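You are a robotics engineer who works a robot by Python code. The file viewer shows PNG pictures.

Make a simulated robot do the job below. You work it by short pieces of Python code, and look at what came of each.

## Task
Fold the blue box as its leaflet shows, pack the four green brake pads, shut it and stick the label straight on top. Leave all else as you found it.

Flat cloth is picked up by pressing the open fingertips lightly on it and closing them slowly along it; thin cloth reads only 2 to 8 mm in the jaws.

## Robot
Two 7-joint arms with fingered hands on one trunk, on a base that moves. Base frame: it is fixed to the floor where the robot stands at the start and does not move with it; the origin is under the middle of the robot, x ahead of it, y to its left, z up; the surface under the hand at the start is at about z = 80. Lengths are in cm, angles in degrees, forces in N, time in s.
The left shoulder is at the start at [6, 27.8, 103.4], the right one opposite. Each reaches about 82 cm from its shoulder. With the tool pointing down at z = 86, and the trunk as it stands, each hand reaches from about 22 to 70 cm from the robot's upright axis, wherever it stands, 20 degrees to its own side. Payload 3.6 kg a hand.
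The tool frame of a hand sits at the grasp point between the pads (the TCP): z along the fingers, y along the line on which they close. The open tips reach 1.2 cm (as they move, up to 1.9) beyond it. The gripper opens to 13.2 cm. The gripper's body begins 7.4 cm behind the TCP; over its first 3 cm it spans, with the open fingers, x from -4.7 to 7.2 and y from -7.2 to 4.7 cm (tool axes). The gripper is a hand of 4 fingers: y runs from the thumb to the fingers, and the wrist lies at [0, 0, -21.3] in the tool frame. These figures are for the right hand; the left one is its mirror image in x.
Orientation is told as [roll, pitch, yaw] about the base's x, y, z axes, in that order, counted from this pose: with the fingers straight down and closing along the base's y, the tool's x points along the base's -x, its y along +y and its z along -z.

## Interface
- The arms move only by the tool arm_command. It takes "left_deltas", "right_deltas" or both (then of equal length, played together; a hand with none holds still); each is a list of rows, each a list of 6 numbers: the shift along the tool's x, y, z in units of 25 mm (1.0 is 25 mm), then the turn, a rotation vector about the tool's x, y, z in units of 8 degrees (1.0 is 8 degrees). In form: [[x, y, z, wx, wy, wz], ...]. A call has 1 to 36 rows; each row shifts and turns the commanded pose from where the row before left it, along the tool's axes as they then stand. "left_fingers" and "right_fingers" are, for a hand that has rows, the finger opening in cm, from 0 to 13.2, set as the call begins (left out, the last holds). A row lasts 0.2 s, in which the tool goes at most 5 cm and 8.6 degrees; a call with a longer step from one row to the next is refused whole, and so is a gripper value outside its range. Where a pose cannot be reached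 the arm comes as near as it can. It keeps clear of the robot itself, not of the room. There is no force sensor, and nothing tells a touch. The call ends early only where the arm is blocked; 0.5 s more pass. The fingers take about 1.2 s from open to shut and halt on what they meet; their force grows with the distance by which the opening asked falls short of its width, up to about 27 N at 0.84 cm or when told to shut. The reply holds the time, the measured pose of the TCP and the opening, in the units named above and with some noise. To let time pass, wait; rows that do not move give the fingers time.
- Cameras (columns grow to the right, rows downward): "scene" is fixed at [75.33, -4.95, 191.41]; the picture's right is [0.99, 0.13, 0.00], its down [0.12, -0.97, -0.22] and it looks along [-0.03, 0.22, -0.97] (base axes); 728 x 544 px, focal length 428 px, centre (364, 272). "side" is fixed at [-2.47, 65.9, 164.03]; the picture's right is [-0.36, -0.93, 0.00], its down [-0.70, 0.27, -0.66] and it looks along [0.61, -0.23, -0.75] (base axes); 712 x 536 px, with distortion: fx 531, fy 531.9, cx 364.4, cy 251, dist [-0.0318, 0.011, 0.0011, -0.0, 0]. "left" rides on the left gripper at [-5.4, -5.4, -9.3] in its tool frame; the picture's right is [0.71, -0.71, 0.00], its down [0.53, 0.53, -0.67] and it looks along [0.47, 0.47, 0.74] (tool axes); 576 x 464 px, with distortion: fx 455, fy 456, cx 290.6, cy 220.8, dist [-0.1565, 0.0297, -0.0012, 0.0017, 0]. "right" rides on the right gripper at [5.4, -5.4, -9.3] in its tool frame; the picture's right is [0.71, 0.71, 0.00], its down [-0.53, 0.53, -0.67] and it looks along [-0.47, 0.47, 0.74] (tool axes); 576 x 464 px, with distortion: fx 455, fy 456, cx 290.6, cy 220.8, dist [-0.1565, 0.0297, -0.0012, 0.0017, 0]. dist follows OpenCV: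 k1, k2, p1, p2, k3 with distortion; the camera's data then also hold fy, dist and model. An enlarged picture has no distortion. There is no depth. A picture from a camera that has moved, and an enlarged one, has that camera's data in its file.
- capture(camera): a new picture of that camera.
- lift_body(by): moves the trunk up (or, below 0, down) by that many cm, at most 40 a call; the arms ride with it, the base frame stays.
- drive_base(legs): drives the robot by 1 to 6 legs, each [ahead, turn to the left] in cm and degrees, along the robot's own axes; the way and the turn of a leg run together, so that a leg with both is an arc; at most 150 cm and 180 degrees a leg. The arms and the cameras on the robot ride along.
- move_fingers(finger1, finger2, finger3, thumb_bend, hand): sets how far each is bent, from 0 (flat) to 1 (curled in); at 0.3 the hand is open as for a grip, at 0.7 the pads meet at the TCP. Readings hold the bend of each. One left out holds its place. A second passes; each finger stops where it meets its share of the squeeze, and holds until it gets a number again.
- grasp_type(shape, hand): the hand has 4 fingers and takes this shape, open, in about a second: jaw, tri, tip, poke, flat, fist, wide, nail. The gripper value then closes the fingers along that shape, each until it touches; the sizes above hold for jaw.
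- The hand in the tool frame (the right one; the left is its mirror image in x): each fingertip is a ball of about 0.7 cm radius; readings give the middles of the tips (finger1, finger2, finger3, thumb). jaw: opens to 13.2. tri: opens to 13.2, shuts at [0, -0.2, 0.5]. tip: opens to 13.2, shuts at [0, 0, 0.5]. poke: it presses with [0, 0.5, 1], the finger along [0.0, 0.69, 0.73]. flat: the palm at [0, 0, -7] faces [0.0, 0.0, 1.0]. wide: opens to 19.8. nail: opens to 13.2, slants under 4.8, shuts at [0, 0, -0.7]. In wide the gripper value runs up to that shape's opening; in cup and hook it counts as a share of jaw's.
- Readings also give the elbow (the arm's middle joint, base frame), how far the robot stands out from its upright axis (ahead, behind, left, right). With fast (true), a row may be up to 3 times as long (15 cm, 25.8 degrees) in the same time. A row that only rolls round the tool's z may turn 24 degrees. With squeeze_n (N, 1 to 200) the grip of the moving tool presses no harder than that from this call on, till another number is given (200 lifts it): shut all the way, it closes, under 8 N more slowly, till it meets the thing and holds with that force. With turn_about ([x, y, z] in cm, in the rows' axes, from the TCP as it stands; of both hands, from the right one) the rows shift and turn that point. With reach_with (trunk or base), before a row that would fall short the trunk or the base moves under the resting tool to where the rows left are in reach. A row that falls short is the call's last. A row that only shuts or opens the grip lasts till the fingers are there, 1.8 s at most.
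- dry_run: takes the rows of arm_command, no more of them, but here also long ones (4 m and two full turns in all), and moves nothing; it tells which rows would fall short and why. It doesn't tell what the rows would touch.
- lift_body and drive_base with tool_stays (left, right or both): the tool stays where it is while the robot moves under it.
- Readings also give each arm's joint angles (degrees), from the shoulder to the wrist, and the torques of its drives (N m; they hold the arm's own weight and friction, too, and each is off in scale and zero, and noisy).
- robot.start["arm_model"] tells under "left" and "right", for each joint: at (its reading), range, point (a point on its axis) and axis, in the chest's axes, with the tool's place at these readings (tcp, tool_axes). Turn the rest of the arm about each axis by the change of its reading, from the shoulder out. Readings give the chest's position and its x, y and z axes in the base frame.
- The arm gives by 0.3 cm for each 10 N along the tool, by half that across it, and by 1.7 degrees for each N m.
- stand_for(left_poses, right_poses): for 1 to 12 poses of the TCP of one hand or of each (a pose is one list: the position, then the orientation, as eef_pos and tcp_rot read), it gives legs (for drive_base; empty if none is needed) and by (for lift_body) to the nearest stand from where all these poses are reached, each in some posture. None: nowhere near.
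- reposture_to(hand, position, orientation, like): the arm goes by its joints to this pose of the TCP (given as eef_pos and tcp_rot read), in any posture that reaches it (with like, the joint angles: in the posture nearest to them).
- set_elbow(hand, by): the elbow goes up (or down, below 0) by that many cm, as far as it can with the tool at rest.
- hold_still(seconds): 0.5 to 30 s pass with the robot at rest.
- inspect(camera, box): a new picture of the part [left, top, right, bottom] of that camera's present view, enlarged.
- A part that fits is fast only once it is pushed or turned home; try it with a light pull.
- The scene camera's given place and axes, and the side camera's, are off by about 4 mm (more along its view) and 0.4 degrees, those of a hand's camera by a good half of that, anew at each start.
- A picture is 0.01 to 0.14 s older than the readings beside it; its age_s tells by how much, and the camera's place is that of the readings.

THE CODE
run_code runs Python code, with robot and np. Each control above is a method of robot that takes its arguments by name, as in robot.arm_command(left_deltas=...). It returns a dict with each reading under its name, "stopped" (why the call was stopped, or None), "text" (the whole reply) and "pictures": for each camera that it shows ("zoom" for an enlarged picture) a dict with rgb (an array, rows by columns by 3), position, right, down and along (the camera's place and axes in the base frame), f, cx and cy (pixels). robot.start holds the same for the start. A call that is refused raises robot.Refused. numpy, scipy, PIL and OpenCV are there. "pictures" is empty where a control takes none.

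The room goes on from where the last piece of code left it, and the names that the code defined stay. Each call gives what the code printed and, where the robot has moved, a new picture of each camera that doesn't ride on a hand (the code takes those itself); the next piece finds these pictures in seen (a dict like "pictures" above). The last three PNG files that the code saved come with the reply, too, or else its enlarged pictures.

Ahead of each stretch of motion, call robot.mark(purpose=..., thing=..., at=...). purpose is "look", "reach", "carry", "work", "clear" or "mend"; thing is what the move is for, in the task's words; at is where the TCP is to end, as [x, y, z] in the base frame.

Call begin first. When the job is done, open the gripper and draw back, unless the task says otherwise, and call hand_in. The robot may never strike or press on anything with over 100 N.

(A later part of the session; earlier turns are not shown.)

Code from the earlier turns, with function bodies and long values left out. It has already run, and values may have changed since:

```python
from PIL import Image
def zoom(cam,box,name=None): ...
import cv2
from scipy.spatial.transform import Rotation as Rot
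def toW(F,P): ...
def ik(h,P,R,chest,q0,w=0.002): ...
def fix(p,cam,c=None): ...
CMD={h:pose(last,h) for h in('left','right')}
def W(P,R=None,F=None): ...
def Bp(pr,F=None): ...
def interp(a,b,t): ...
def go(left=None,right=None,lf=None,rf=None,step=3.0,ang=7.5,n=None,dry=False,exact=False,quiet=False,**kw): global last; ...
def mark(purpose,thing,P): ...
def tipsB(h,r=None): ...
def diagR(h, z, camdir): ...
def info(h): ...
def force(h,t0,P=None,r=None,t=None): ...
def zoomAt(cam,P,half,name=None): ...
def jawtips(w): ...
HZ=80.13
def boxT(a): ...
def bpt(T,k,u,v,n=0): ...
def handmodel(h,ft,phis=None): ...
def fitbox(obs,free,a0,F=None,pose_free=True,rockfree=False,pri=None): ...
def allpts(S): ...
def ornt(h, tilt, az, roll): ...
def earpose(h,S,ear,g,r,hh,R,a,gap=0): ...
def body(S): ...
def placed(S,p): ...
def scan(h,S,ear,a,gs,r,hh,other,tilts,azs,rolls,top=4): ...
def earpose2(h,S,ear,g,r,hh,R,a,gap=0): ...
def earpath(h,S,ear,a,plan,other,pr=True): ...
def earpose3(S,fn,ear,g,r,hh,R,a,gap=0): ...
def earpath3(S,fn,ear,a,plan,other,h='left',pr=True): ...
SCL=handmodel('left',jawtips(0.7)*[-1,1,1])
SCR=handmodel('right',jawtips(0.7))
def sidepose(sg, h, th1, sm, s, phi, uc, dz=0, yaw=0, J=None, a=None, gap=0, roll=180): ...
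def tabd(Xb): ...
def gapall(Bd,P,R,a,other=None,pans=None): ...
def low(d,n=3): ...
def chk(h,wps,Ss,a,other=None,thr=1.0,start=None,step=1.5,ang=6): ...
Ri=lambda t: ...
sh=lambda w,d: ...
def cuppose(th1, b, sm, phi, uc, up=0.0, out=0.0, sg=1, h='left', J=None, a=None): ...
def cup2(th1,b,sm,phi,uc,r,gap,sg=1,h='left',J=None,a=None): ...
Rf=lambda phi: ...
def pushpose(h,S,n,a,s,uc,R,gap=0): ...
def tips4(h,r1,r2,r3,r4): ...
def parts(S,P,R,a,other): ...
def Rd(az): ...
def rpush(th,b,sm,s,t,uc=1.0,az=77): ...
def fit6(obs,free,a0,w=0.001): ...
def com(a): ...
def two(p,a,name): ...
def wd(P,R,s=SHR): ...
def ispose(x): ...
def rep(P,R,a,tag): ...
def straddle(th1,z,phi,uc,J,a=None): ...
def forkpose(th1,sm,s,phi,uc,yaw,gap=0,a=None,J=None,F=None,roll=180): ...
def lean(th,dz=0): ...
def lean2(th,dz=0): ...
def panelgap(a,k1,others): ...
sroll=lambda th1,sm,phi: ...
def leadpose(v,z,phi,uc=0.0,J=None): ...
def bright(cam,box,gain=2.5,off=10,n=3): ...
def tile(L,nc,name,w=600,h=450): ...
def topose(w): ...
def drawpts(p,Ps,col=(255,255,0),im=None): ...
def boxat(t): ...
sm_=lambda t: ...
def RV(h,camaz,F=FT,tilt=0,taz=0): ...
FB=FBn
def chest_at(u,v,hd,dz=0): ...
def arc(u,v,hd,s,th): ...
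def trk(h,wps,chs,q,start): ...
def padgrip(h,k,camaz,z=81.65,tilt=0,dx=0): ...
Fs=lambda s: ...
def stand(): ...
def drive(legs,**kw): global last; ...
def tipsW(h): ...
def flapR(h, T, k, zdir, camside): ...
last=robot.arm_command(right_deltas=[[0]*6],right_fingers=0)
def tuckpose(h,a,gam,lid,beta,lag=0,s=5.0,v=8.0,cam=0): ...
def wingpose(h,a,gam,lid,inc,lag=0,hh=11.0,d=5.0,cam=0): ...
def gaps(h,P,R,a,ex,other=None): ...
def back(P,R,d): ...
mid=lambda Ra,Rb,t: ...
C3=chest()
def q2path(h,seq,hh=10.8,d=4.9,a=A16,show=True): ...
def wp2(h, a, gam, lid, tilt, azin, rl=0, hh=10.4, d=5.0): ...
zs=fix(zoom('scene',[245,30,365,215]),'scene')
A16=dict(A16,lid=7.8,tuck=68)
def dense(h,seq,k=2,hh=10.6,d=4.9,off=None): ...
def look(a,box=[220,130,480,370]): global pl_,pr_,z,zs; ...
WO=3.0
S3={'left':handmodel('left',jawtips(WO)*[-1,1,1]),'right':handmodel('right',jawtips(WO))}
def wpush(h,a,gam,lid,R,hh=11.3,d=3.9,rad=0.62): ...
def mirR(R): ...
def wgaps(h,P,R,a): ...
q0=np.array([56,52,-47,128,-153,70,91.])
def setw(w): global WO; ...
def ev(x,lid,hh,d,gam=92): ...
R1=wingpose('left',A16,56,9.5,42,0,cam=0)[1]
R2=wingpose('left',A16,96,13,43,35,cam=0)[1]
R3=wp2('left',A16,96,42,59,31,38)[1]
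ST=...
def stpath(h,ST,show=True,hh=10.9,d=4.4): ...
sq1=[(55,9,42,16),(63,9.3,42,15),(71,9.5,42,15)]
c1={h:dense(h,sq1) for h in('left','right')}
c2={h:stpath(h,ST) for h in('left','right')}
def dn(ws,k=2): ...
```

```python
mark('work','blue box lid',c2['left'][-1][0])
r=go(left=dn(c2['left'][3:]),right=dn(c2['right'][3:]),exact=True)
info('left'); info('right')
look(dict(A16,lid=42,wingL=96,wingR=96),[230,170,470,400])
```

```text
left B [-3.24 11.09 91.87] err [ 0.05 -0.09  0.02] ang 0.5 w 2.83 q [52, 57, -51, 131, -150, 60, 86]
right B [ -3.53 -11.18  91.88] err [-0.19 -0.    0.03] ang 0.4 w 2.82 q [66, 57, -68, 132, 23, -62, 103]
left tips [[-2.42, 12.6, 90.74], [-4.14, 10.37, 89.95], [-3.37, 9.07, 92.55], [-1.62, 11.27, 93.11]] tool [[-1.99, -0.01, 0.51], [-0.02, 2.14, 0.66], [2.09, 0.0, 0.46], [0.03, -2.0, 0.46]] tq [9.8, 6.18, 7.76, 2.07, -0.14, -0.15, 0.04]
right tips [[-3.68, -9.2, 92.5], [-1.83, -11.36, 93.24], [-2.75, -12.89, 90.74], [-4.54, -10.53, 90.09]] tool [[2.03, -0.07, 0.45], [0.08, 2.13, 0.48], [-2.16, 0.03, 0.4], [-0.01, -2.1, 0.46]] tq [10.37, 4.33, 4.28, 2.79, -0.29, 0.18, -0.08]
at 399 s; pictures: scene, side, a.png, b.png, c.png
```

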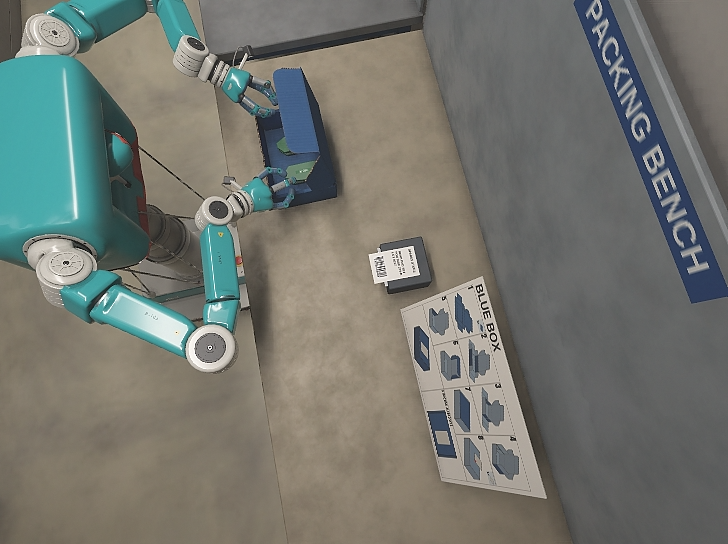

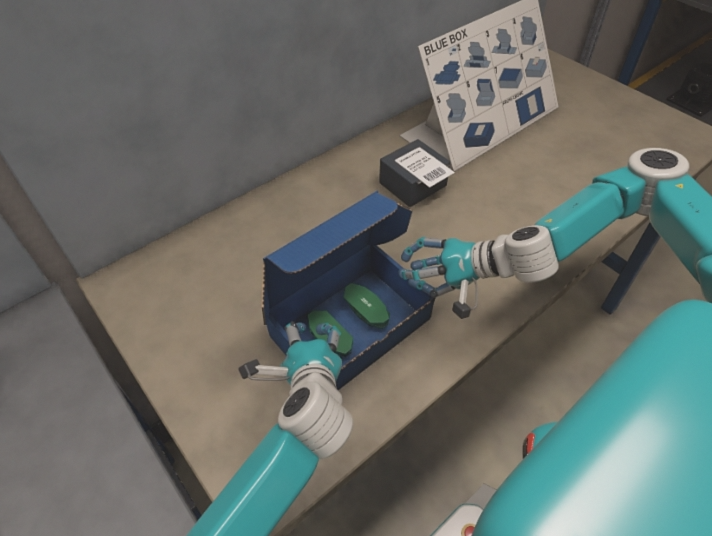

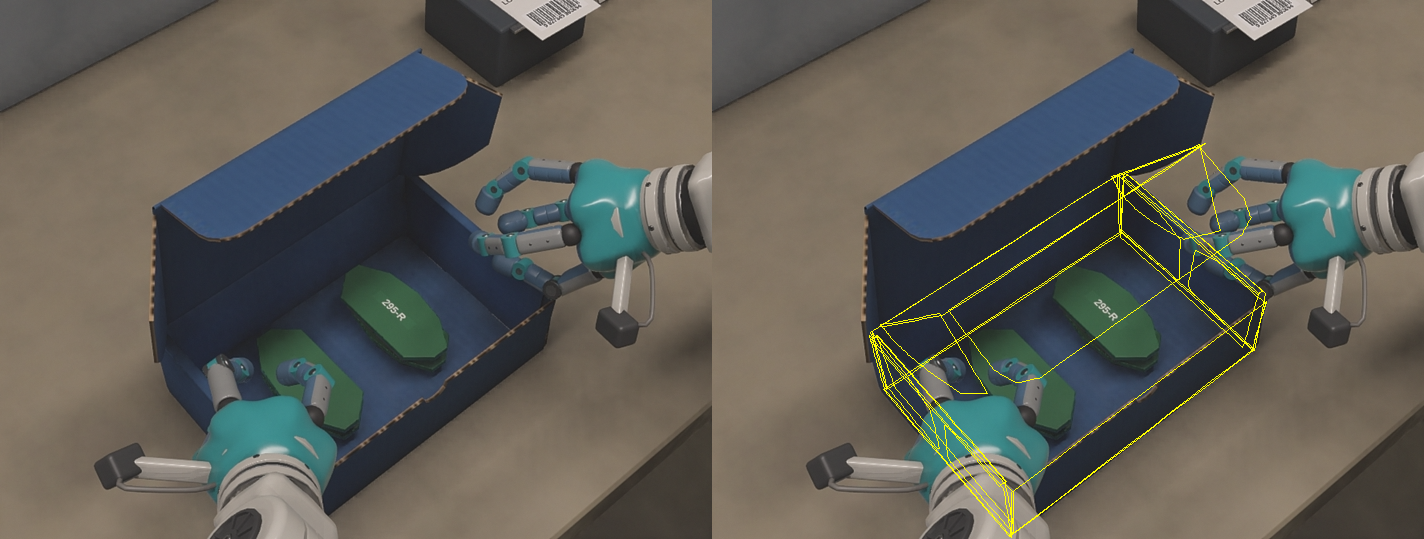

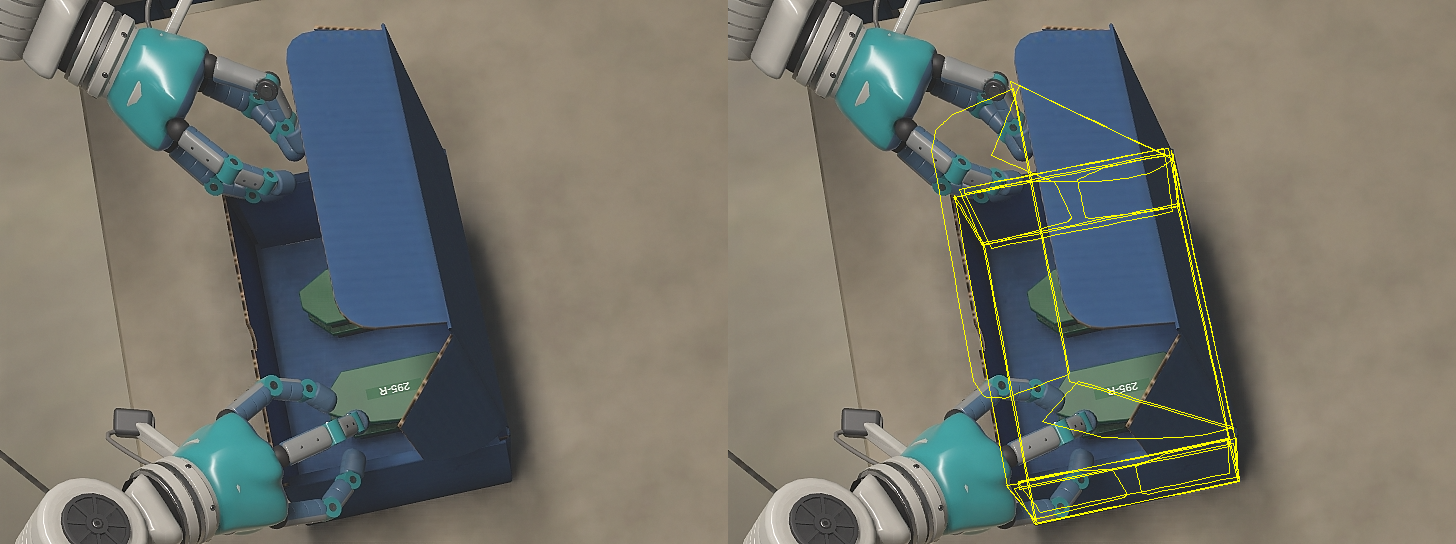

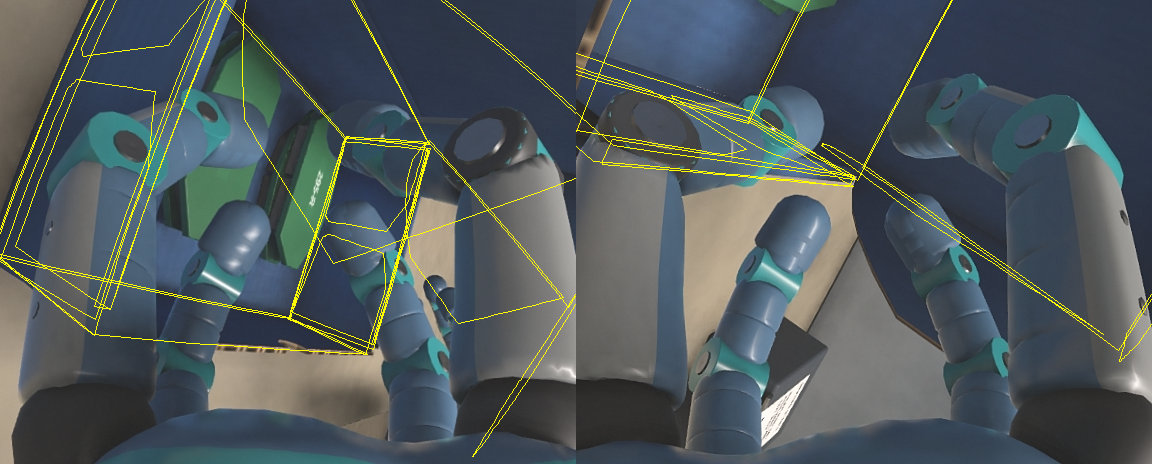

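```python
A17=dict(A16,lid=11.5,wingL=48,wingR=48)
T=boxT(A17)
ims=[]
for cam,P,half in(('side',(8,-12,88),26),('side',(8,12,88),26),('scene',(8,-12,88),16),('scene',(8,12,88),16)):
    p=zoomAt(cam,toW(FB,P),half); im=p['rgb']; im=np.clip(im.astype(float)*1.9,0,255).astype(np.uint8); ims.append(cv2.resize(im,(712,534)))
Image.fromarray(np.vstack([np.hstack(ims[:2]),np.hstack(ims[2:])])).save('a.png')
zr=zoom('right',[150,60,420,300]); zl_=zoom('left',[150,0,420,200])
f=lambda p:cv2.resize(np.clip(p['rgb'].astype(float)*1.8,0,255).astype(np.uint8),(700,560))
Image.fromarray(np.hstack([f(zl_),f(zr)])).save('b.png')
z=fix(zoom('side',[230,170,470,400]),'side'); two(z,A17,'c.png')
```

```text
at 399 s; pictures: a.png, b.png, c.png
```

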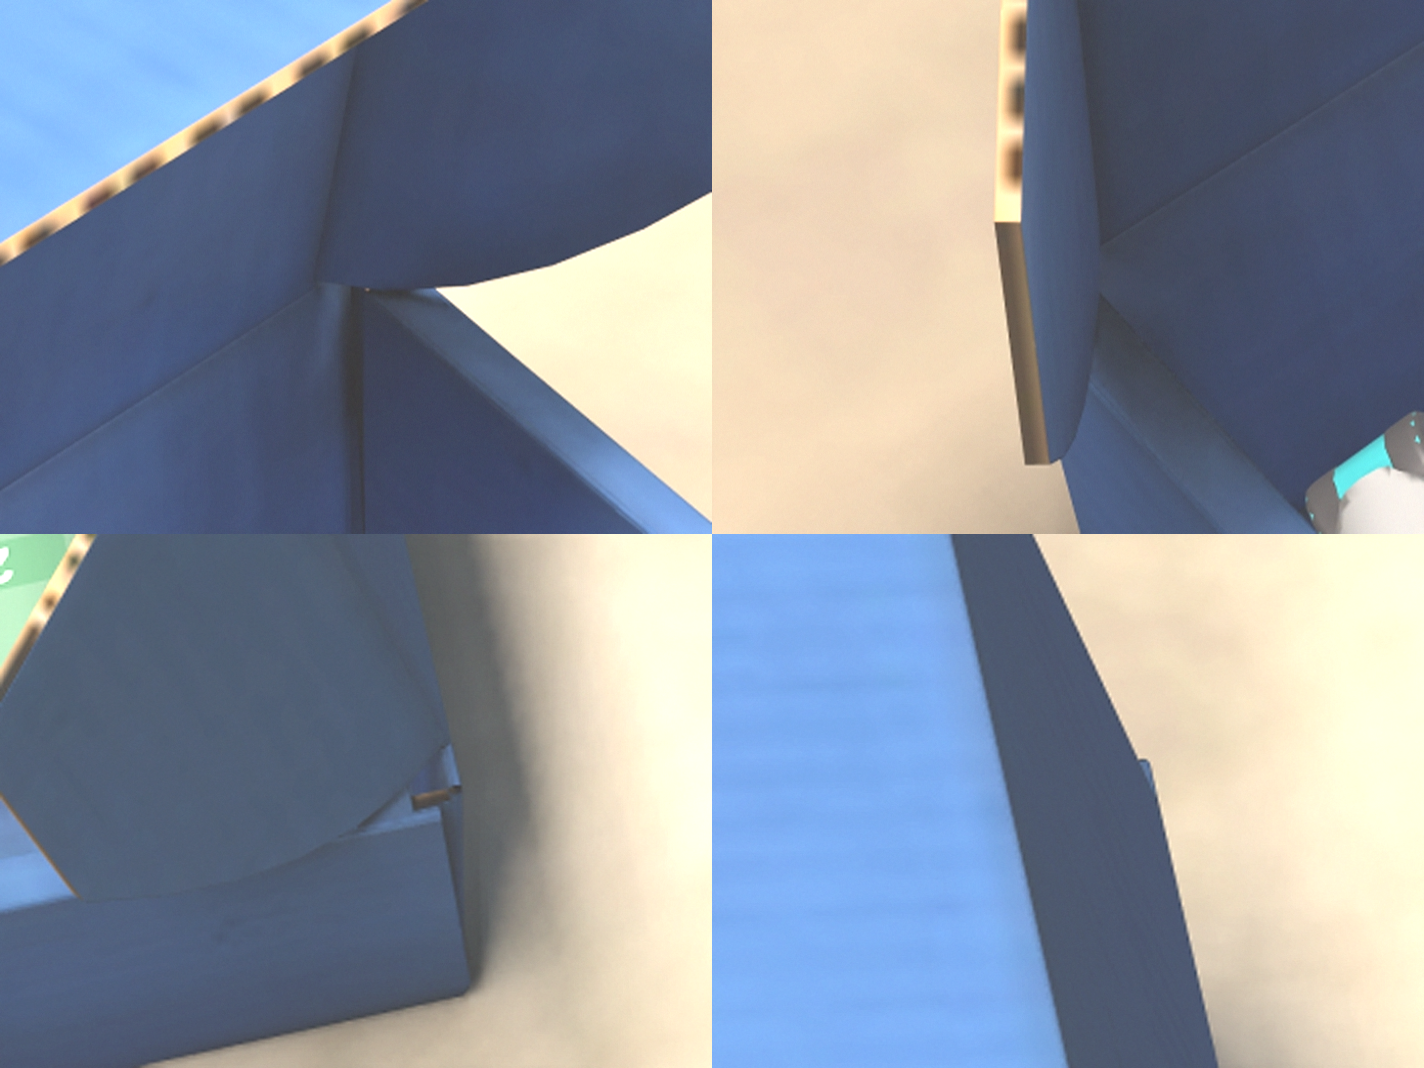

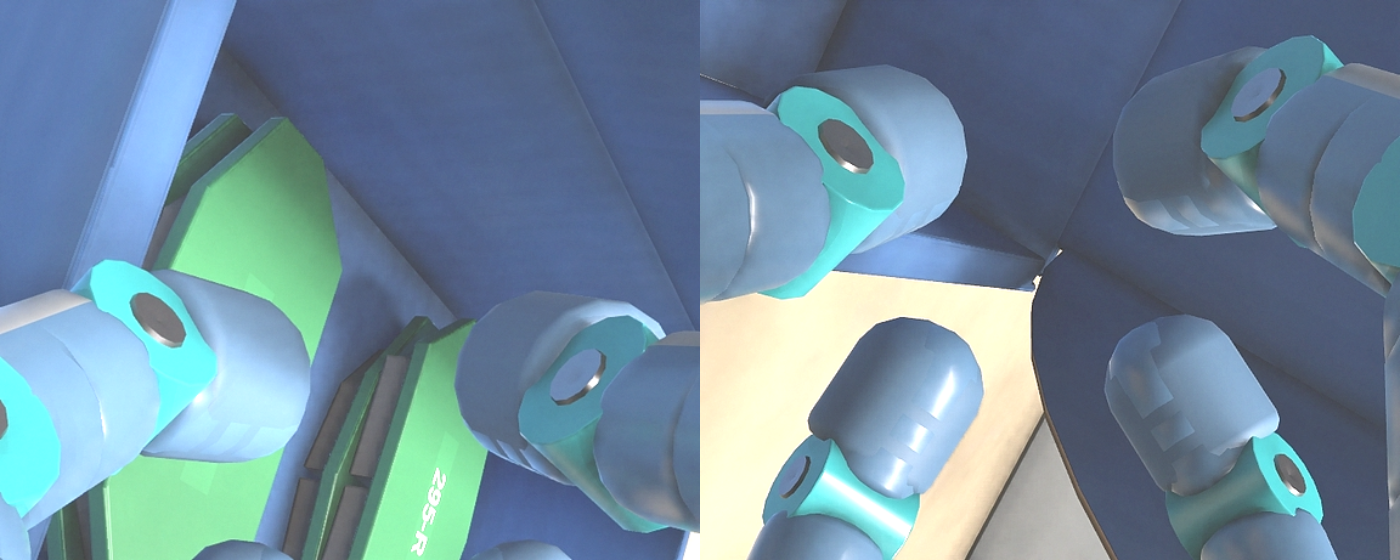

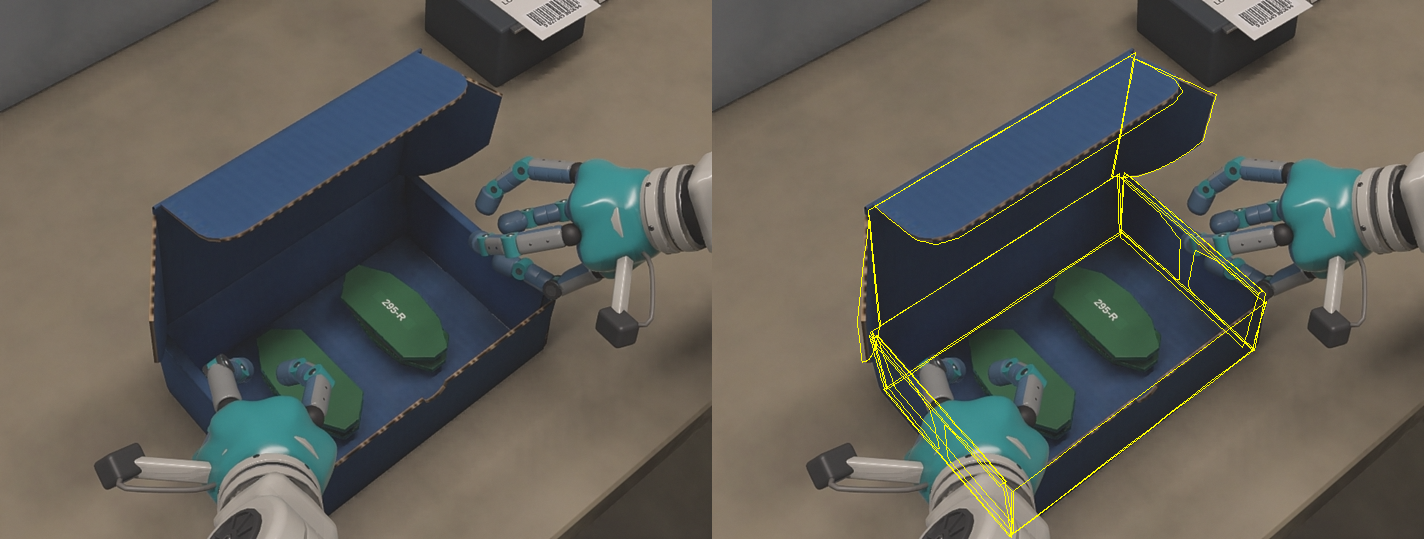

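```python
A17=dict(A16,lid=11,wingL=51,wingR=51)
SC={'left':SCL,'right':SCR}
def vice(h,gam,lid,zdir,hh=12.3,d=2.9,gap=0.0):
    a=dict(A17,lid=lid,wingL=gam,wingR=gam); T=boxT(a); n=-T['wingL'][:3,2]
    R=diagR('left',zdir,n); tp=np.array([[0,0.7,0.5],[0.7,0,0.5]]).mean(0)
    C=bpt(T,'wingL',15.62+hh,11.43+d,-(0.12+0.65+gap)); P=C-R@tp
    if h=='right': P=P*[1,-1,1]; R=mirR(R)
    return P,R,a
def ry(z,deg): return Rot.from_euler('y',-deg,degrees=True).apply(z)
z0=np.array([0.27,-0.83,-0.49]); print(ry(z0,30))
VS=[(51,11,z0),(62,11.5,z0),(73,12,z0),(84,12,z0),(93,13,z0)]+[(93,l,ry(z0,(l-13)*0.55)) for l in(20,28,36,44,52,59)]
for h in('left','right'):
    for g,l,zd in VS:
        P,R,a=vice(h,g,l,zd); print(h,g,l,P.round(2),R[:,2].round(2),low(gapall(allpts(SC[h]),P,R,a),4))
    ws=[W(*vice(h,*v)[:2]) for v in VS]
    trk(h,[ws[0],ws[4],ws[-1]],C3,np.array(last[h+'_joint angles']),CMD[h])
for l in(20,30,40,50,60): print(l,panelgap(dict(A17,lid=l,wingL=90,wingR=90),'wingL',['inL','brL']),panelgap(dict(A17,lid=l),'tuck',['front']))
```

```text
[ 0.48 -0.83 -0.29]
left 51 11 [ 5.19 14.47 99.7 ] [ 0.27 -0.83 -0.49] [(-0.36, 'wingL'), (1.76, 'lid'), (2.68, 'tuck'), (10.34, 'brL')]
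left 62 11.5 [ 4.63 14.11 99.54] [ 0.27 -0.83 -0.49] [(-0.28, 'wingL'), (1.65, 'lid'), (2.4, 'tuck'), (10.03, 'brL')]
left 73 12 [ 4.13 13.68 99.37] [ 0.27 -0.83 -0.49] [(-0.24, 'wingL'), (1.53, 'lid'), (2.08, 'tuck'), (9.71, 'brL')]
left 84 12 [ 3.79 13.19 99.25] [ 0.27 -0.83 -0.49] [(-0.22, 'wingL'), (1.49, 'lid'), (1.8, 'tuck'), (9.43, 'brL')]
left 93 13 [ 3.34 12.74 99.07] [ 0.27 -0.83 -0.49] [(-0.21, 'wingL'), (1.3, 'lid'), (1.69, 'tuck'), (9.21, 'brL')]
left 93 20 [ 1.98 12.74 98.36] [ 0.3  -0.83 -0.47] [(-0.21, 'wingL'), (1.21, 'lid'), (1.7, 'tuck'), (8.44, 'brL')]
left 93 28 [ 0.54 12.74 97.36] [ 0.34 -0.83 -0.45] [(-0.21, 'wingL'), (1.12, 'lid'), (1.72, 'tuck'), (7.37, 'brL')]
left 93 36 [-0.74 12.74 96.16] [ 0.37 -0.83 -0.42] [(-0.21, 'wingL'), (1.03, 'lid'), (1.74, 'tuck'), (6.14, 'brL')]
left 93 44 [-1.84 12.74 94.8 ] [ 0.4  -0.83 -0.39] [(-0.21, 'wingL'), (0.95, 'lid'), (1.76, 'tuck'), (4.77, 'brL')]
left 93 52 [-2.75 12.74 93.29] [ 0.43 -0.83 -0.36] [(-0.21, 'wingL'), (0.87, 'lid'), (1.79, 'tuck'), (3.31, 'brL')]
left 93 59 [-3.36 12.74 91.88] [ 0.45 -0.83 -0.33] [(-0.21, 'wingL'), (0.81, 'lid'), (1.82, 'tuck'), (1.99, 'brL')]
left [ 3.5  8.2 99.7] q [ 60.  52. -34.  86. -71.  61.  17.] err 0.0 sh [-50.  19. 108.] elbow [-26.  39. 101.] wrist [ -2.  26. 110.] d 48.0
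left [ 1.6  6.5 99.1] q [ 61.  56. -40.  92. -69.  54.  69.] err 0.0 sh [-50.  19. 108.] elbow [-27.  40. 102.] wrist [ -4.  24. 109.] d 45.9
left [-5.1  6.4 91.9] q [ 38.  62. -39. 115. -88.  27.  58.] err 0.0 sh [-50.  20. 108.] elbow [-35.  45.  97.] wrist [-15.  24.  99.] d 37.0
right 51 11 [  5.19 -14.47  99.7 ] [ 0.27  0.83 -0.49] [(-0.36, 'wingR'), (1.76, 'lid'), (2.68, 'tuck'), (10.33, 'brR')]
right 62 11.5 [  4.63 -14.11  99.54] [ 0.27  0.83 -0.49] [(-0.28, 'wingR'), (1.65, 'lid'), (2.4, 'tuck'), (10.02, 'brR')]
right 73 12 [  4.13 -13.68  99.37] [ 0.27  0.83 -0.49] [(-0.24, 'wingR'), (1.53, 'lid'), (2.08, 'tuck'), (9.7, 'brR')]
right 84 12 [  3.79 -13.19  99.25] [ 0.27  0.83 -0.49] [(-0.22, 'wingR'), (1.49, 'lid'), (1.8, 'tuck'), (9.41, 'brR')]
right 93 13 [  3.34 -12.74  99.07] [ 0.27  0.83 -0.49] [(-0.21, 'wingR'), (1.3, 'lid'), (1.69, 'tuck'), (9.19, 'brR')]
right 93 20 [  1.98 -12.74  98.36] [ 0.3   0.83 -0.47] [(-0.21, 'wingR'), (1.21, 'lid'), (1.7, 'tuck'), (8.42, 'brR')]
right 93 28 [  0.54 -12.74  97.36] [ 0.34  0.83 -0.45] [(-0.21, 'wingR'), (1.12, 'lid'), (1.72, 'tuck'), (7.36, 'brR')]
right 93 36 [ -0.74 -12.74  96.16] [ 0.37  0.83 -0.42] [(-0.21, 'wingR'), (1.03, 'lid'), (1.74, 'tuck'), (6.12, 'brR')]
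right 93 44 [ -1.84 -12.74  94.8 ] [ 0.4   0.83 -0.39] [(-0.21, 'wingR'), (0.95, 'lid'), (1.76, 'tuck'), (4.74, 'brR')]
right 93 52 [ -2.75 -12.74  93.29] [ 0.43  0.83 -0.36] [(-0.21, 'wingR'), (0.87, 'lid'), (1.79, 'tuck'), (3.28, 'brR')]
right 93 59 [ -3.36 -12.74  91.88] [ 0.45  0.83 -0.33] [(-0.21, 'wingR'), (0.81, 'lid'), (1.82, 'tuck'), (1.95, 'brR')]
right [  3.5 -20.7  99.7] q [ 67.  57. -48.  90. 115. -49.  20.] err 0.0 sh [-49. -36. 109.] elbow [-25. -56. 105.] wrist [ -2. -38. 110.] d 46.7
right [  1.7 -19.   99.1] q [ 71.  60. -57.  95. 117. -41.  71.] err 0.0 sh [-49. -36. 109.] elbow [-25. -57. 107.] wrist [ -4. -37. 109.] d 44.8
right [ -5.  -19.   91.9] q [ 50.  65. -55. 118.  73. -17.  82.] err 0.0 sh [-49. -37. 108.] elbow [-31. -61. 101.] wrist [-15. -37.  99.] d 35.8
20 {'inL': 0.29, 'brL': 0.29} {'front': 16.49}
30 {'inL': 0.27, 'brL': 0.28} {'front': 13.62}
40 {'inL': 0.25, 'brL': 0.28} {'front': 10.67}
50 {'inL': 0.22, 'brL': 0.29} {'front': 7.68}
60 {'inL': 0.18, 'brL': 0.28} {'front': 4.75}
at 399 s; pictures: none, as the robot has not moved
```

```python
TIPS=np.array([[0.7,0,0.5],[0,0.7,0.5],[-0.7,0,0.5],[0,-0.7,0.5]])
RV0=vice('left',90,13,z0)[1]
def vice2(h,gam,lid,R,hh=12.3,d=3.0,gap=0.0):
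    a=dict(A17,lid=lid,wingL=gam,wingR=gam); T=boxT(a); n=-T['wingL'][:3,2]
    C=bpt(T,'wingL',15.62+hh,11.43+d,-(0.12+0.67+gap)); P=C-R@np.array([0.35,0.35,0.5])
    P=P-n*(((TIPS@R.T+P)-C)@n).min()
    if h=='right': P=P*[1,-1,1]; R=mirR(R)
    return P,R,a
def Ry(deg): return Rot.from_euler('y',-deg,degrees=True).as_matrix()
OV={'left':(0.35,0,-0.05),'right':(0.3,0,-0.05)}
V1=[(51,11,0.9),(51,11,0.0),(62,11.5,-0.05),(73,12,-0.12),(84,12,-0.2),(94,13,-0.25)]
v1={}; ap={}
for h,sg in(('left',1),('right',-1)):
    v1[h]=[sh(W(*vice2(h,g,l,RV0,gap=e)[:2]),OV[h]) for g,l,e in V1]
    for g,l,e in V1[1::2]:
        P,R,a=vice2(h,g,l,RV0); print(h,g,P.round(2),low(gapall(allpts(SC[h]),P,R,a),3))
    Rg=v1[h][0][1]
    ap[h]=[(toW(FB,(-3.0,sg*15.0,94.6)),mid(CMD[h][1],Rg,0.35)),(toW(FB,(-0.3,sg*18.6,98.3)),mid(CMD[h][1],Rg,0.8)),(toW(FB,(3.6,sg*17.6,100.2)),Rg),v1[h][0]]
    chk(h,ap[h][:2],[S3[h],SC[h]],A17,thr=0.9); chk(h,ap[h][2:],[SC[h]],A17,thr=0.5,start=ap[h][1])
r=go(left=ap['left']+v1['left'],right=ap['right']+v1['right'],dry=True)
```

```text
left 51 [ 5.06 14.85 99.45] [(-0.71, 'wingL'), (1.95, 'lid'), (3.18, 'tuck')]
left 73 [ 3.92 13.88 99.24] [(-0.28, 'wingL'), (1.69, 'lid'), (2.49, 'tuck')]
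left 94 [ 3.27 12.73 99.07] [(-0.2, 'wingL'), (1.46, 'lid'), (1.62, 'tuck')]
left worst (1.28, 'wingL')
  5 / 6 [ 5.97 15.55 99.49] [(0.4, 'wingL'), (2.45, 'lid')]
left worst (0.4, 'wingL')
right 51 [  5.06 -14.85  99.45] [(-0.71, 'wingR'), (1.95, 'lid'), (3.18, 'tuck')]
right 73 [  3.92 -13.88  99.24] [(-0.28, 'wingR'), (1.69, 'lid'), (2.49, 'tuck')]
right 94 [  3.27 -12.73  99.07] [(-0.2, 'wingR'), (1.46, 'lid'), (1.62, 'tuck')]
right worst (1.28, 'wingR')
  5 / 6 [  5.92 -15.55  99.49] [(0.37, 'wingR'), (2.45, 'lid')]
right worst (0.37, 'wingR')
11 rows; every row is in reach
left fingertips at the last pose, as now bent (base frame): [[47.8, 62.0, 97.1], [47.2, 60.0, 99.1], [49.6, 60.9, 100.6], [50.1, 62.8, 98.5]]
right fingertips at the last pose, as now bent (base frame): [[57.0, 39.7, 100.6], [58.7, 38.6, 98.5], [56.3, 37.7, 97.0], [54.6, 38.9, 99.2]]
at 399 s; pictures: scene, side
```

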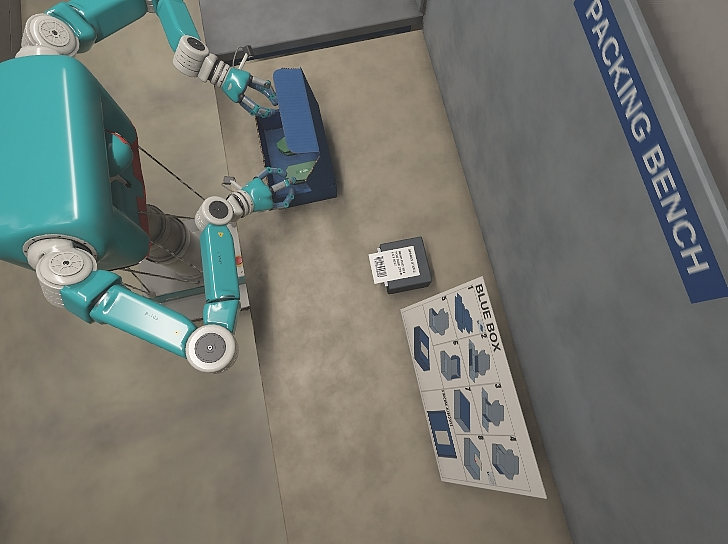

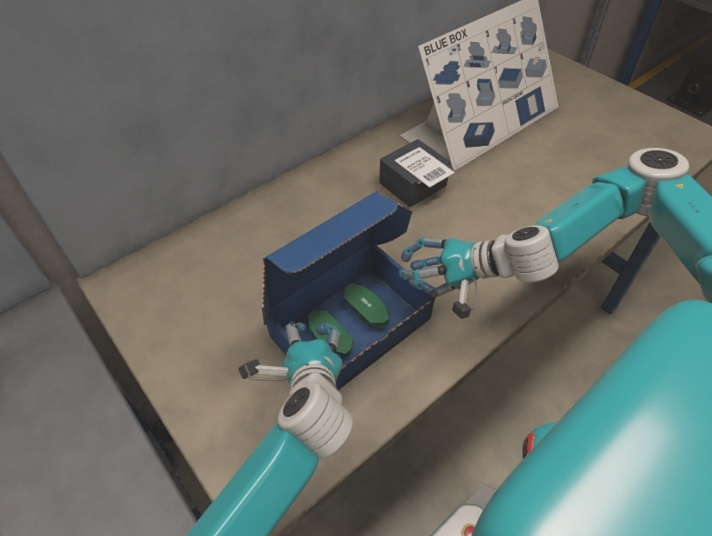

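```python
mark('mend','blue box lid wings',v1['left'][-1][0])
r=go(left=ap['left'],right=ap['right'],lf=0,rf=0,step=2.0,ang=7,quiet=True)
tqL=np.array(last['left_joint torques']); tqR=np.array(last['right_joint torques'])
r=go(left=v1['left'][1:],right=v1['right'][1:],exact=True)
info('left'); info('right'); print(force('left',tqL),force('right',tqR))
look(dict(A17,lid=13,wingL=94,wingR=94),[230,170,470,400])
```

```text
left B [ 3.63 12.63 99.04] err [-0.01  0.15  0.01] ang 0.4 w 0.0 q [61, 56, -41, 92, -69, 54, 64]
right B [  3.59 -12.73  99.04] err [ 0.   -0.25  0.01] ang 0.3 w 0.02 q [71, 60, -57, 96, 117, -41, 66]
left tips [[3.61, 12.37, 98.23], [3.28, 12.06, 98.88], [4.01, 11.97, 99.25], [4.12, 12.32, 98.68]] tool [[-0.59, -0.02, 0.61], [-0.03, 0.51, 0.46], [0.57, -0.04, 0.55], [-0.02, -0.38, 0.57]] tq [12.5, 4.88, 8.5, 4.07, 0.72, -0.56, 0.07]
right tips [[3.89, -12.03, 99.23], [4.21, -12.39, 98.69], [3.54, -12.54, 98.23], [3.37, -12.1, 98.81]] tool [[0.54, -0.04, 0.57], [0.05, 0.48, 0.62], [-0.63, 0.02, 0.54], [-0.02, -0.41, 0.58]] tq [13.28, 3.21, 5.55, 3.97, 0.73, 0.76, 0.05]
[ 0.24 -5.63  0.06] [-0.39  4.88  0.21]
at 403 s; pictures: scene, side, a.png, b.png, c.png
```

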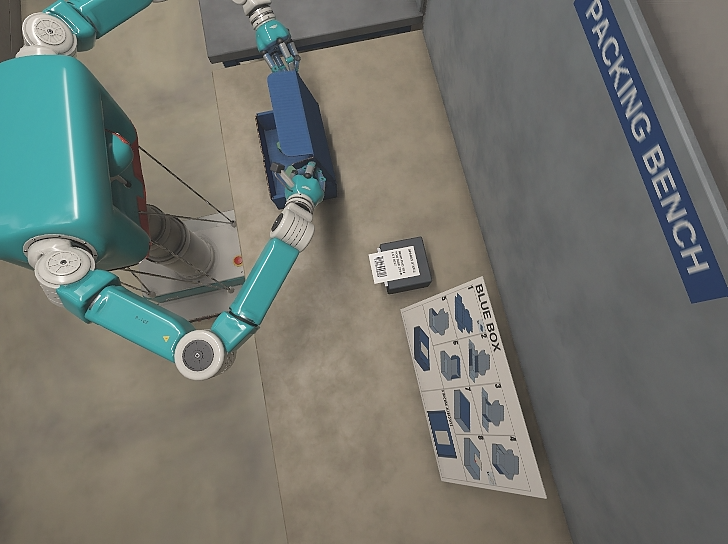

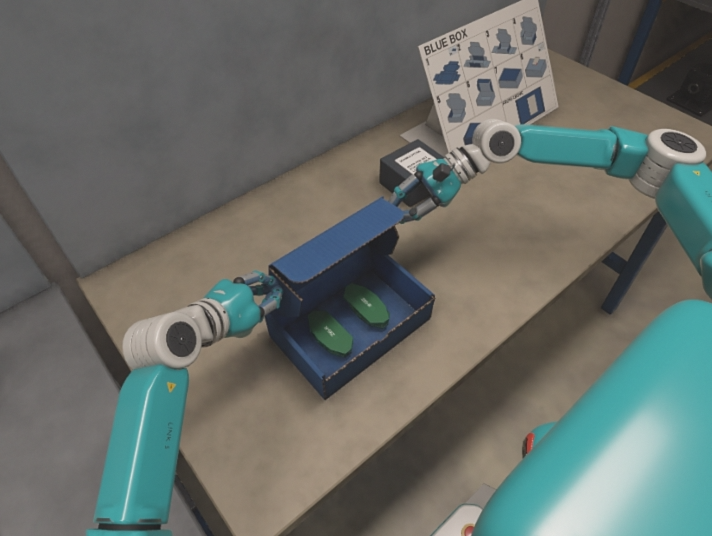

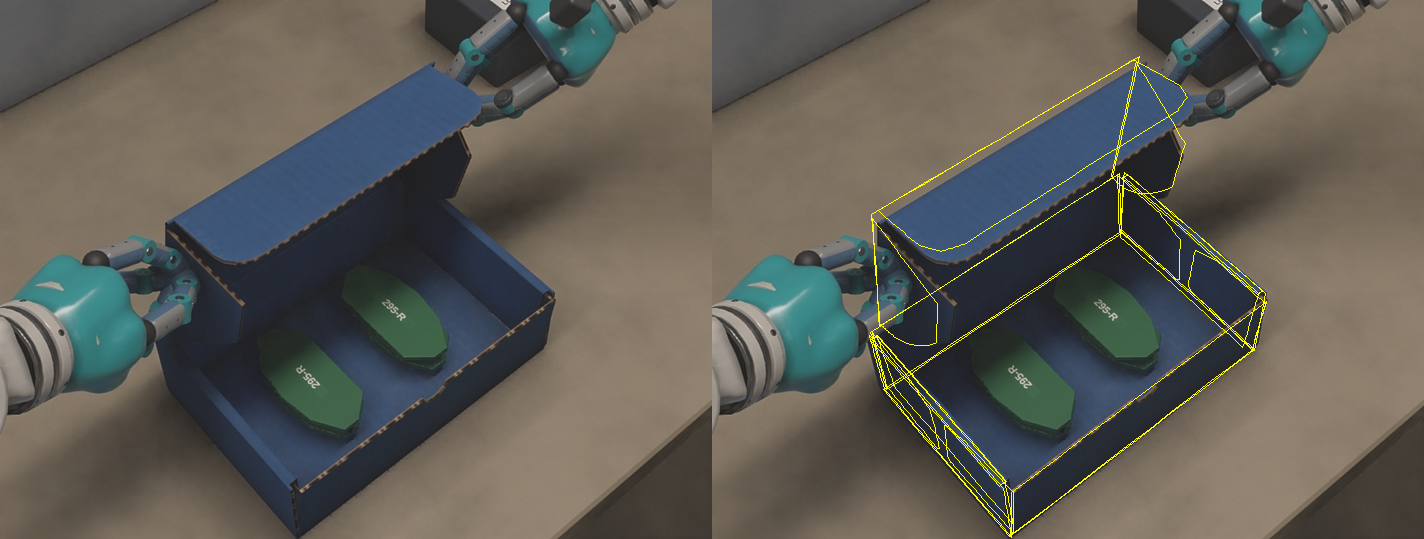

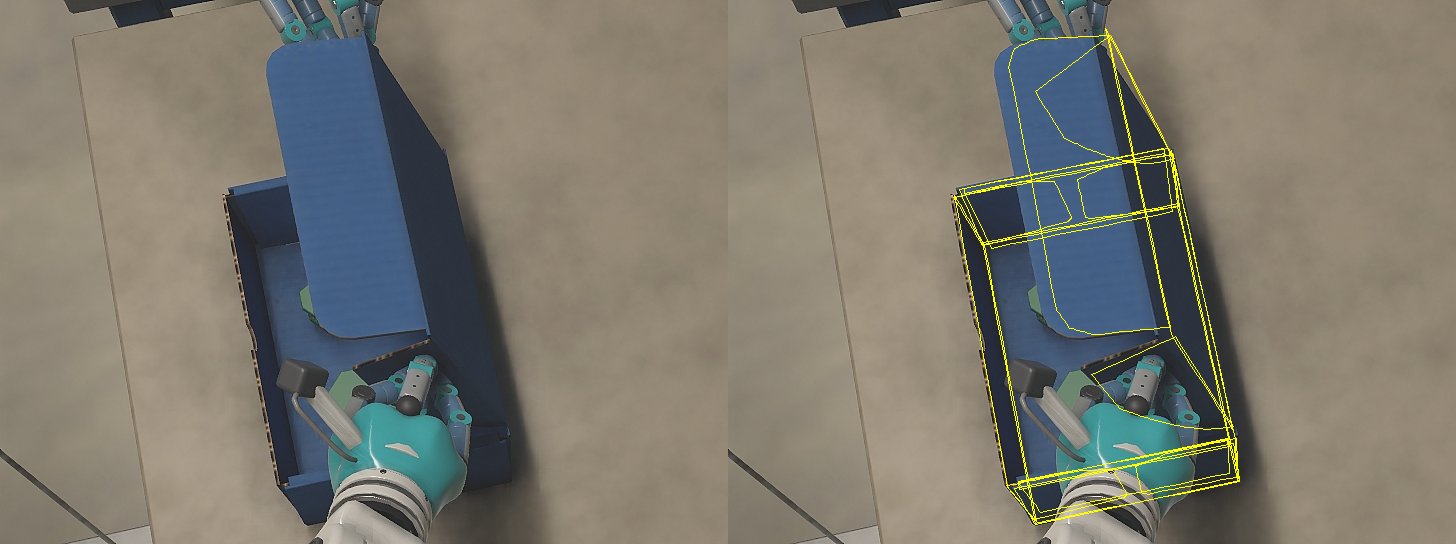

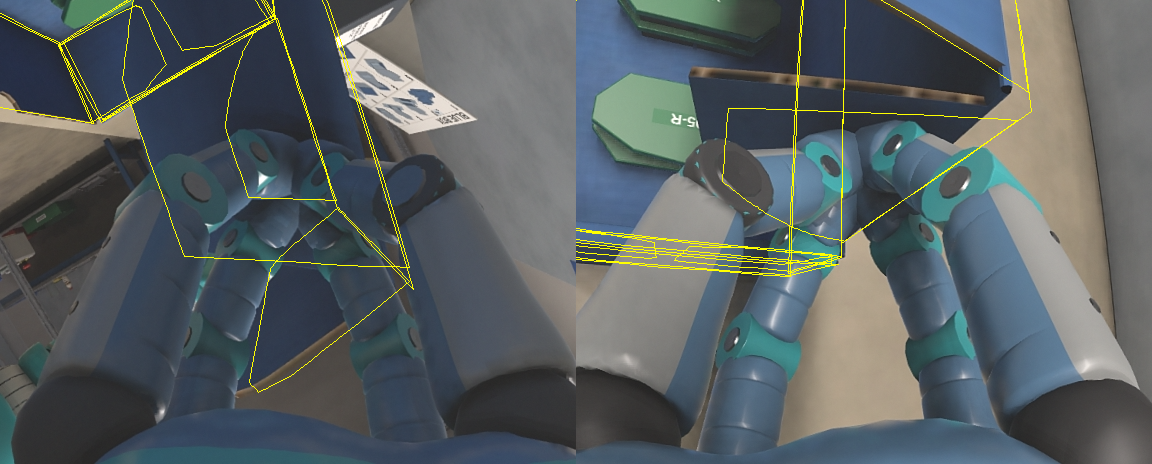

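```python
def vpath(l0,l1,k):
    return {h:[sh(W(*vice2(h,94,l,Ry((l-13)*0.6)@RV0,gap=-0.25)[:2]),OV[h]) for l in np.linspace(l0,l1,k+1)[1:]] for h in('left','right')}
mark('work','blue box lid',vpath(13,58,1)['left'][-1][0])
v2=vpath(13,33,6)
r=go(left=v2['left'],right=v2['right'],exact=True)
info('left'); info('right')
look(dict(A17,lid=36,wingL=98,wingR=96),[230,170,470,400])
```

```text
left B [ 0.1 12.4 96.5] err [ 0.07 -0.08 -0.06] ang 0.4 w 0.0 q [51, 60, -40, 106, -77, 41, 61]
right B [ -0.14 -12.58  96.49] err [-0.12 -0.1  -0.07] ang 0.4 w 0.02 q [66, 66, -60, 110, 103, -25, 69]
left tips [[0.25, 12.14, 95.71], [-0.21, 11.83, 96.27], [0.35, 11.68, 96.84], [0.65, 12.09, 96.24]] tool [[-0.59, -0.02, 0.61], [-0.03, 0.51, 0.46], [0.63, 0.05, 0.54], [-0.02, -0.38, 0.57]] tq [10.22, 6.94, 8.57, 1.84, 0.3, -0.32, -0.02]
right tips [[0.11, -11.88, 96.74], [0.53, -12.24, 96.28], [-0.02, -12.4, 95.69], [-0.31, -11.95, 96.22]] tool [[0.54, -0.04, 0.57], [0.05, 0.48, 0.62], [-0.63, 0.02, 0.54], [-0.02, -0.41, 0.58]] tq [10.0, 4.86, 5.25, 2.44, 0.36, 0.47, -0.03]
at 405 s; pictures: scene, side, a.png, b.png, c.png
```

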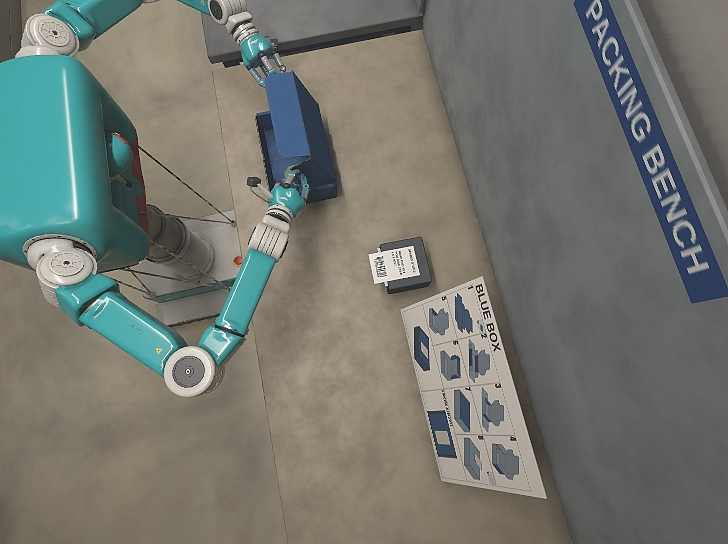

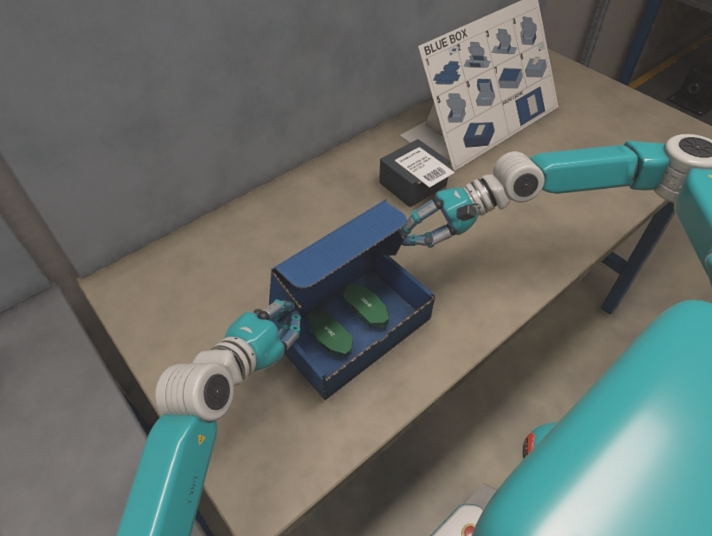

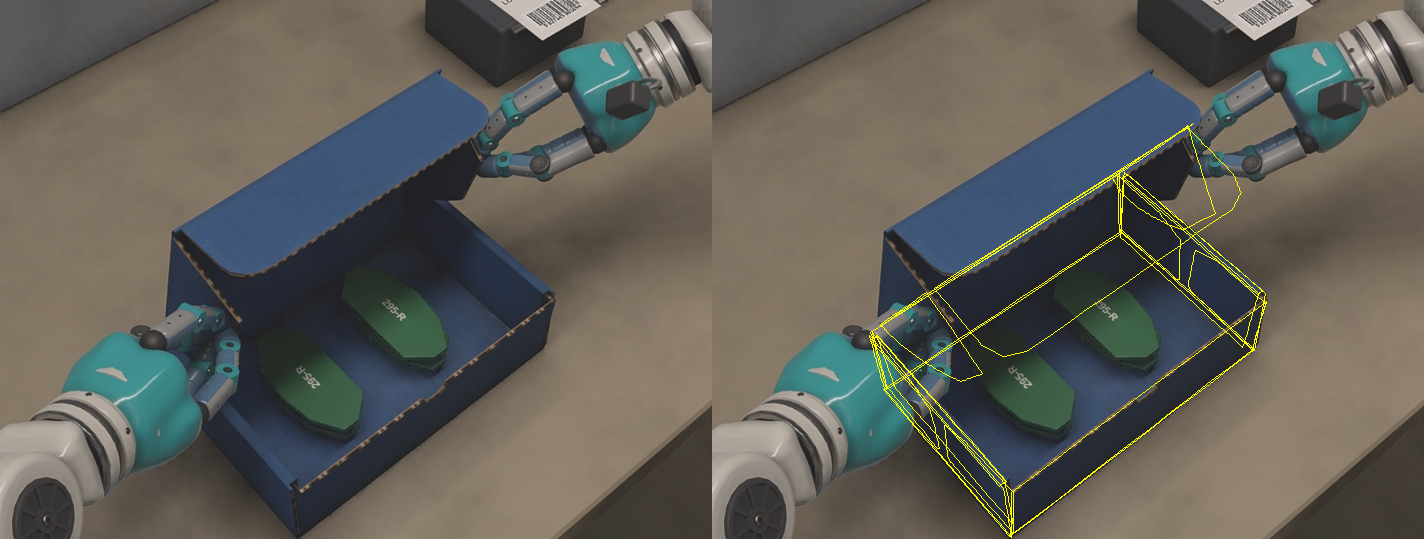

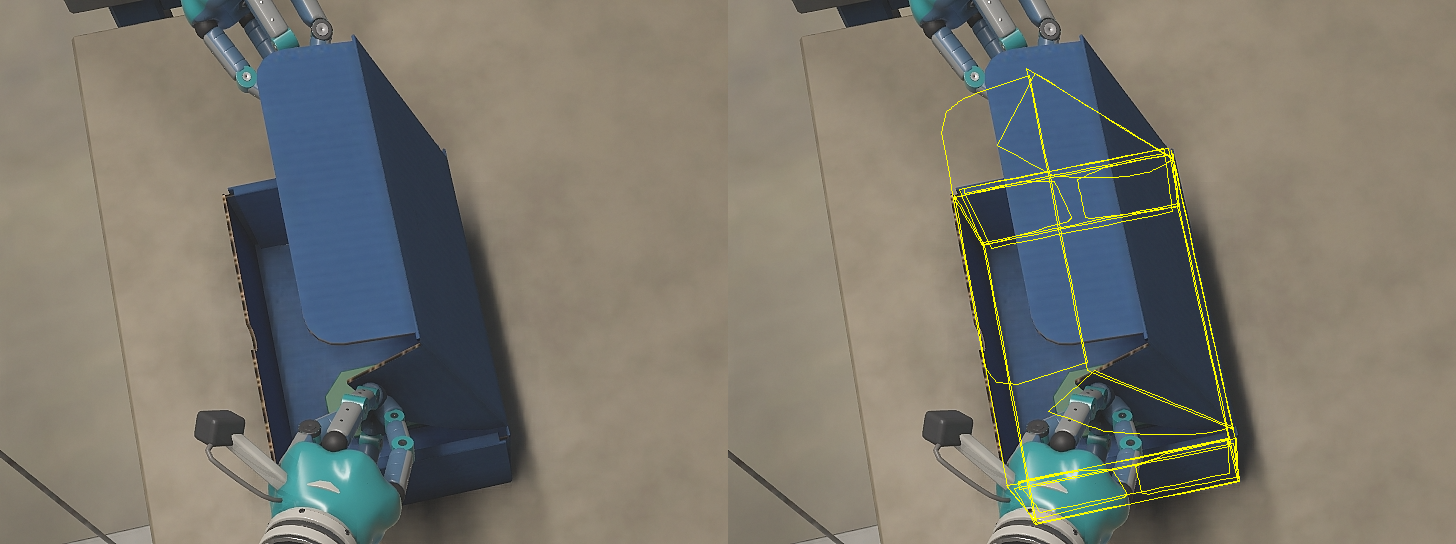

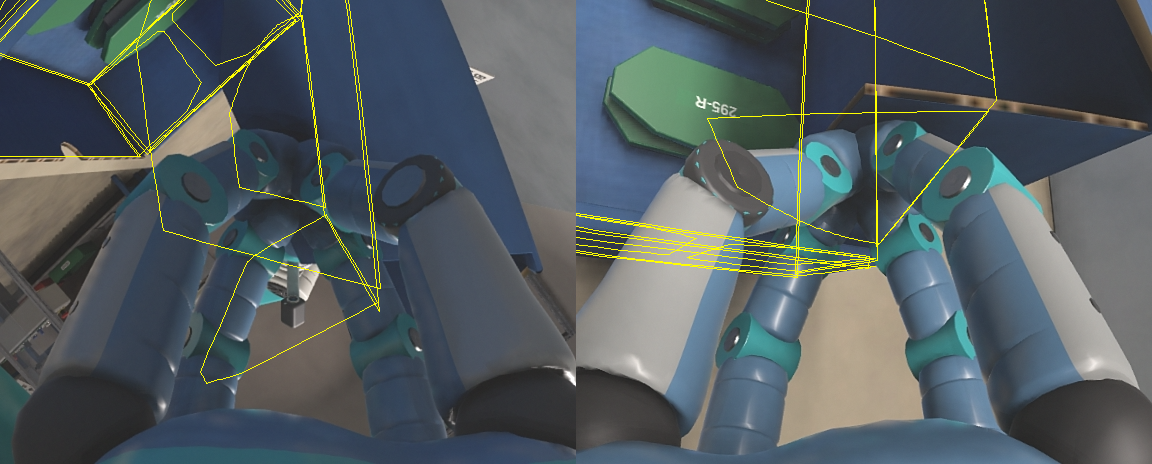

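```python
obs=[(zs,'lid',31.4,11.43,(354,35)),(zs,'lid',31.4,-11.43,(418,338)),(z,'lid',31.4,11.43,(172,232)),(z,'lid',31.4,-11.43,(440,70)),(zs,'wingR',28.35,-17.9,(349,383)),(z,'wingR',28.35,-17.9,(478,163)),(z,'wingR',22.65,-17.9,(464,199)),(z,'wingL',28.35,17.9,(241,319))]
_,a_,x_=fitbox(obs,['lid','wingL','wingR'],dict(A17,lid=19,wingL=96,wingR=96),pose_free=False)
A18=dict(A17,lid=a_['lid'],wingL=a_['wingL'],wingR=a_['wingR'])
def hd(P,lid,off=(0.3,0,0)):
    T=boxT(dict(A17,lid=lid))['lid']; q=np.linalg.inv(T)@np.r_[np.array(P)-off,1]; return np.array([q[0]-15.62,q[2]-HZ,q[1]])
for h in('left','right'): print(h,[hd(t,A18['lid']).round(2).tolist() for t in tipsB(h)],last.get(h+'_finger bends',[k for k in last if 'bend' in k]))
print([ (k,last[k]) for k in last if 'bend' in k])
two(zs,A18,'a.png'); two(z,A18,'b.png')
```

```text
pose [-0.  0.  0.] rock 0.0 {'lid': np.float64(18.8), 'wingL': np.float64(97.5), 'wingR': np.float64(95.6)} res [0.1  0.24 0.1  0.12 0.12 0.22 0.14 0.03]
left [[10.11, 5.9, 12.14], [10.78, 6.18, 11.83], [11.17, 5.49, 11.68], [10.52, 5.36, 12.09]] ['left_bend', 'right_bend']
right [[11.14, 5.74, -11.88], [10.59, 5.47, -12.24], [10.17, 6.16, -12.4], [10.76, 6.29, -11.95]] ['left_bend', 'right_bend']
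[('left_bend', [0.7, 0.71, 0.7, 0.7]), ('right_bend', [0.7, 0.7, 0.7, 0.7])]
at 405 s; pictures: a.png, b.png
```

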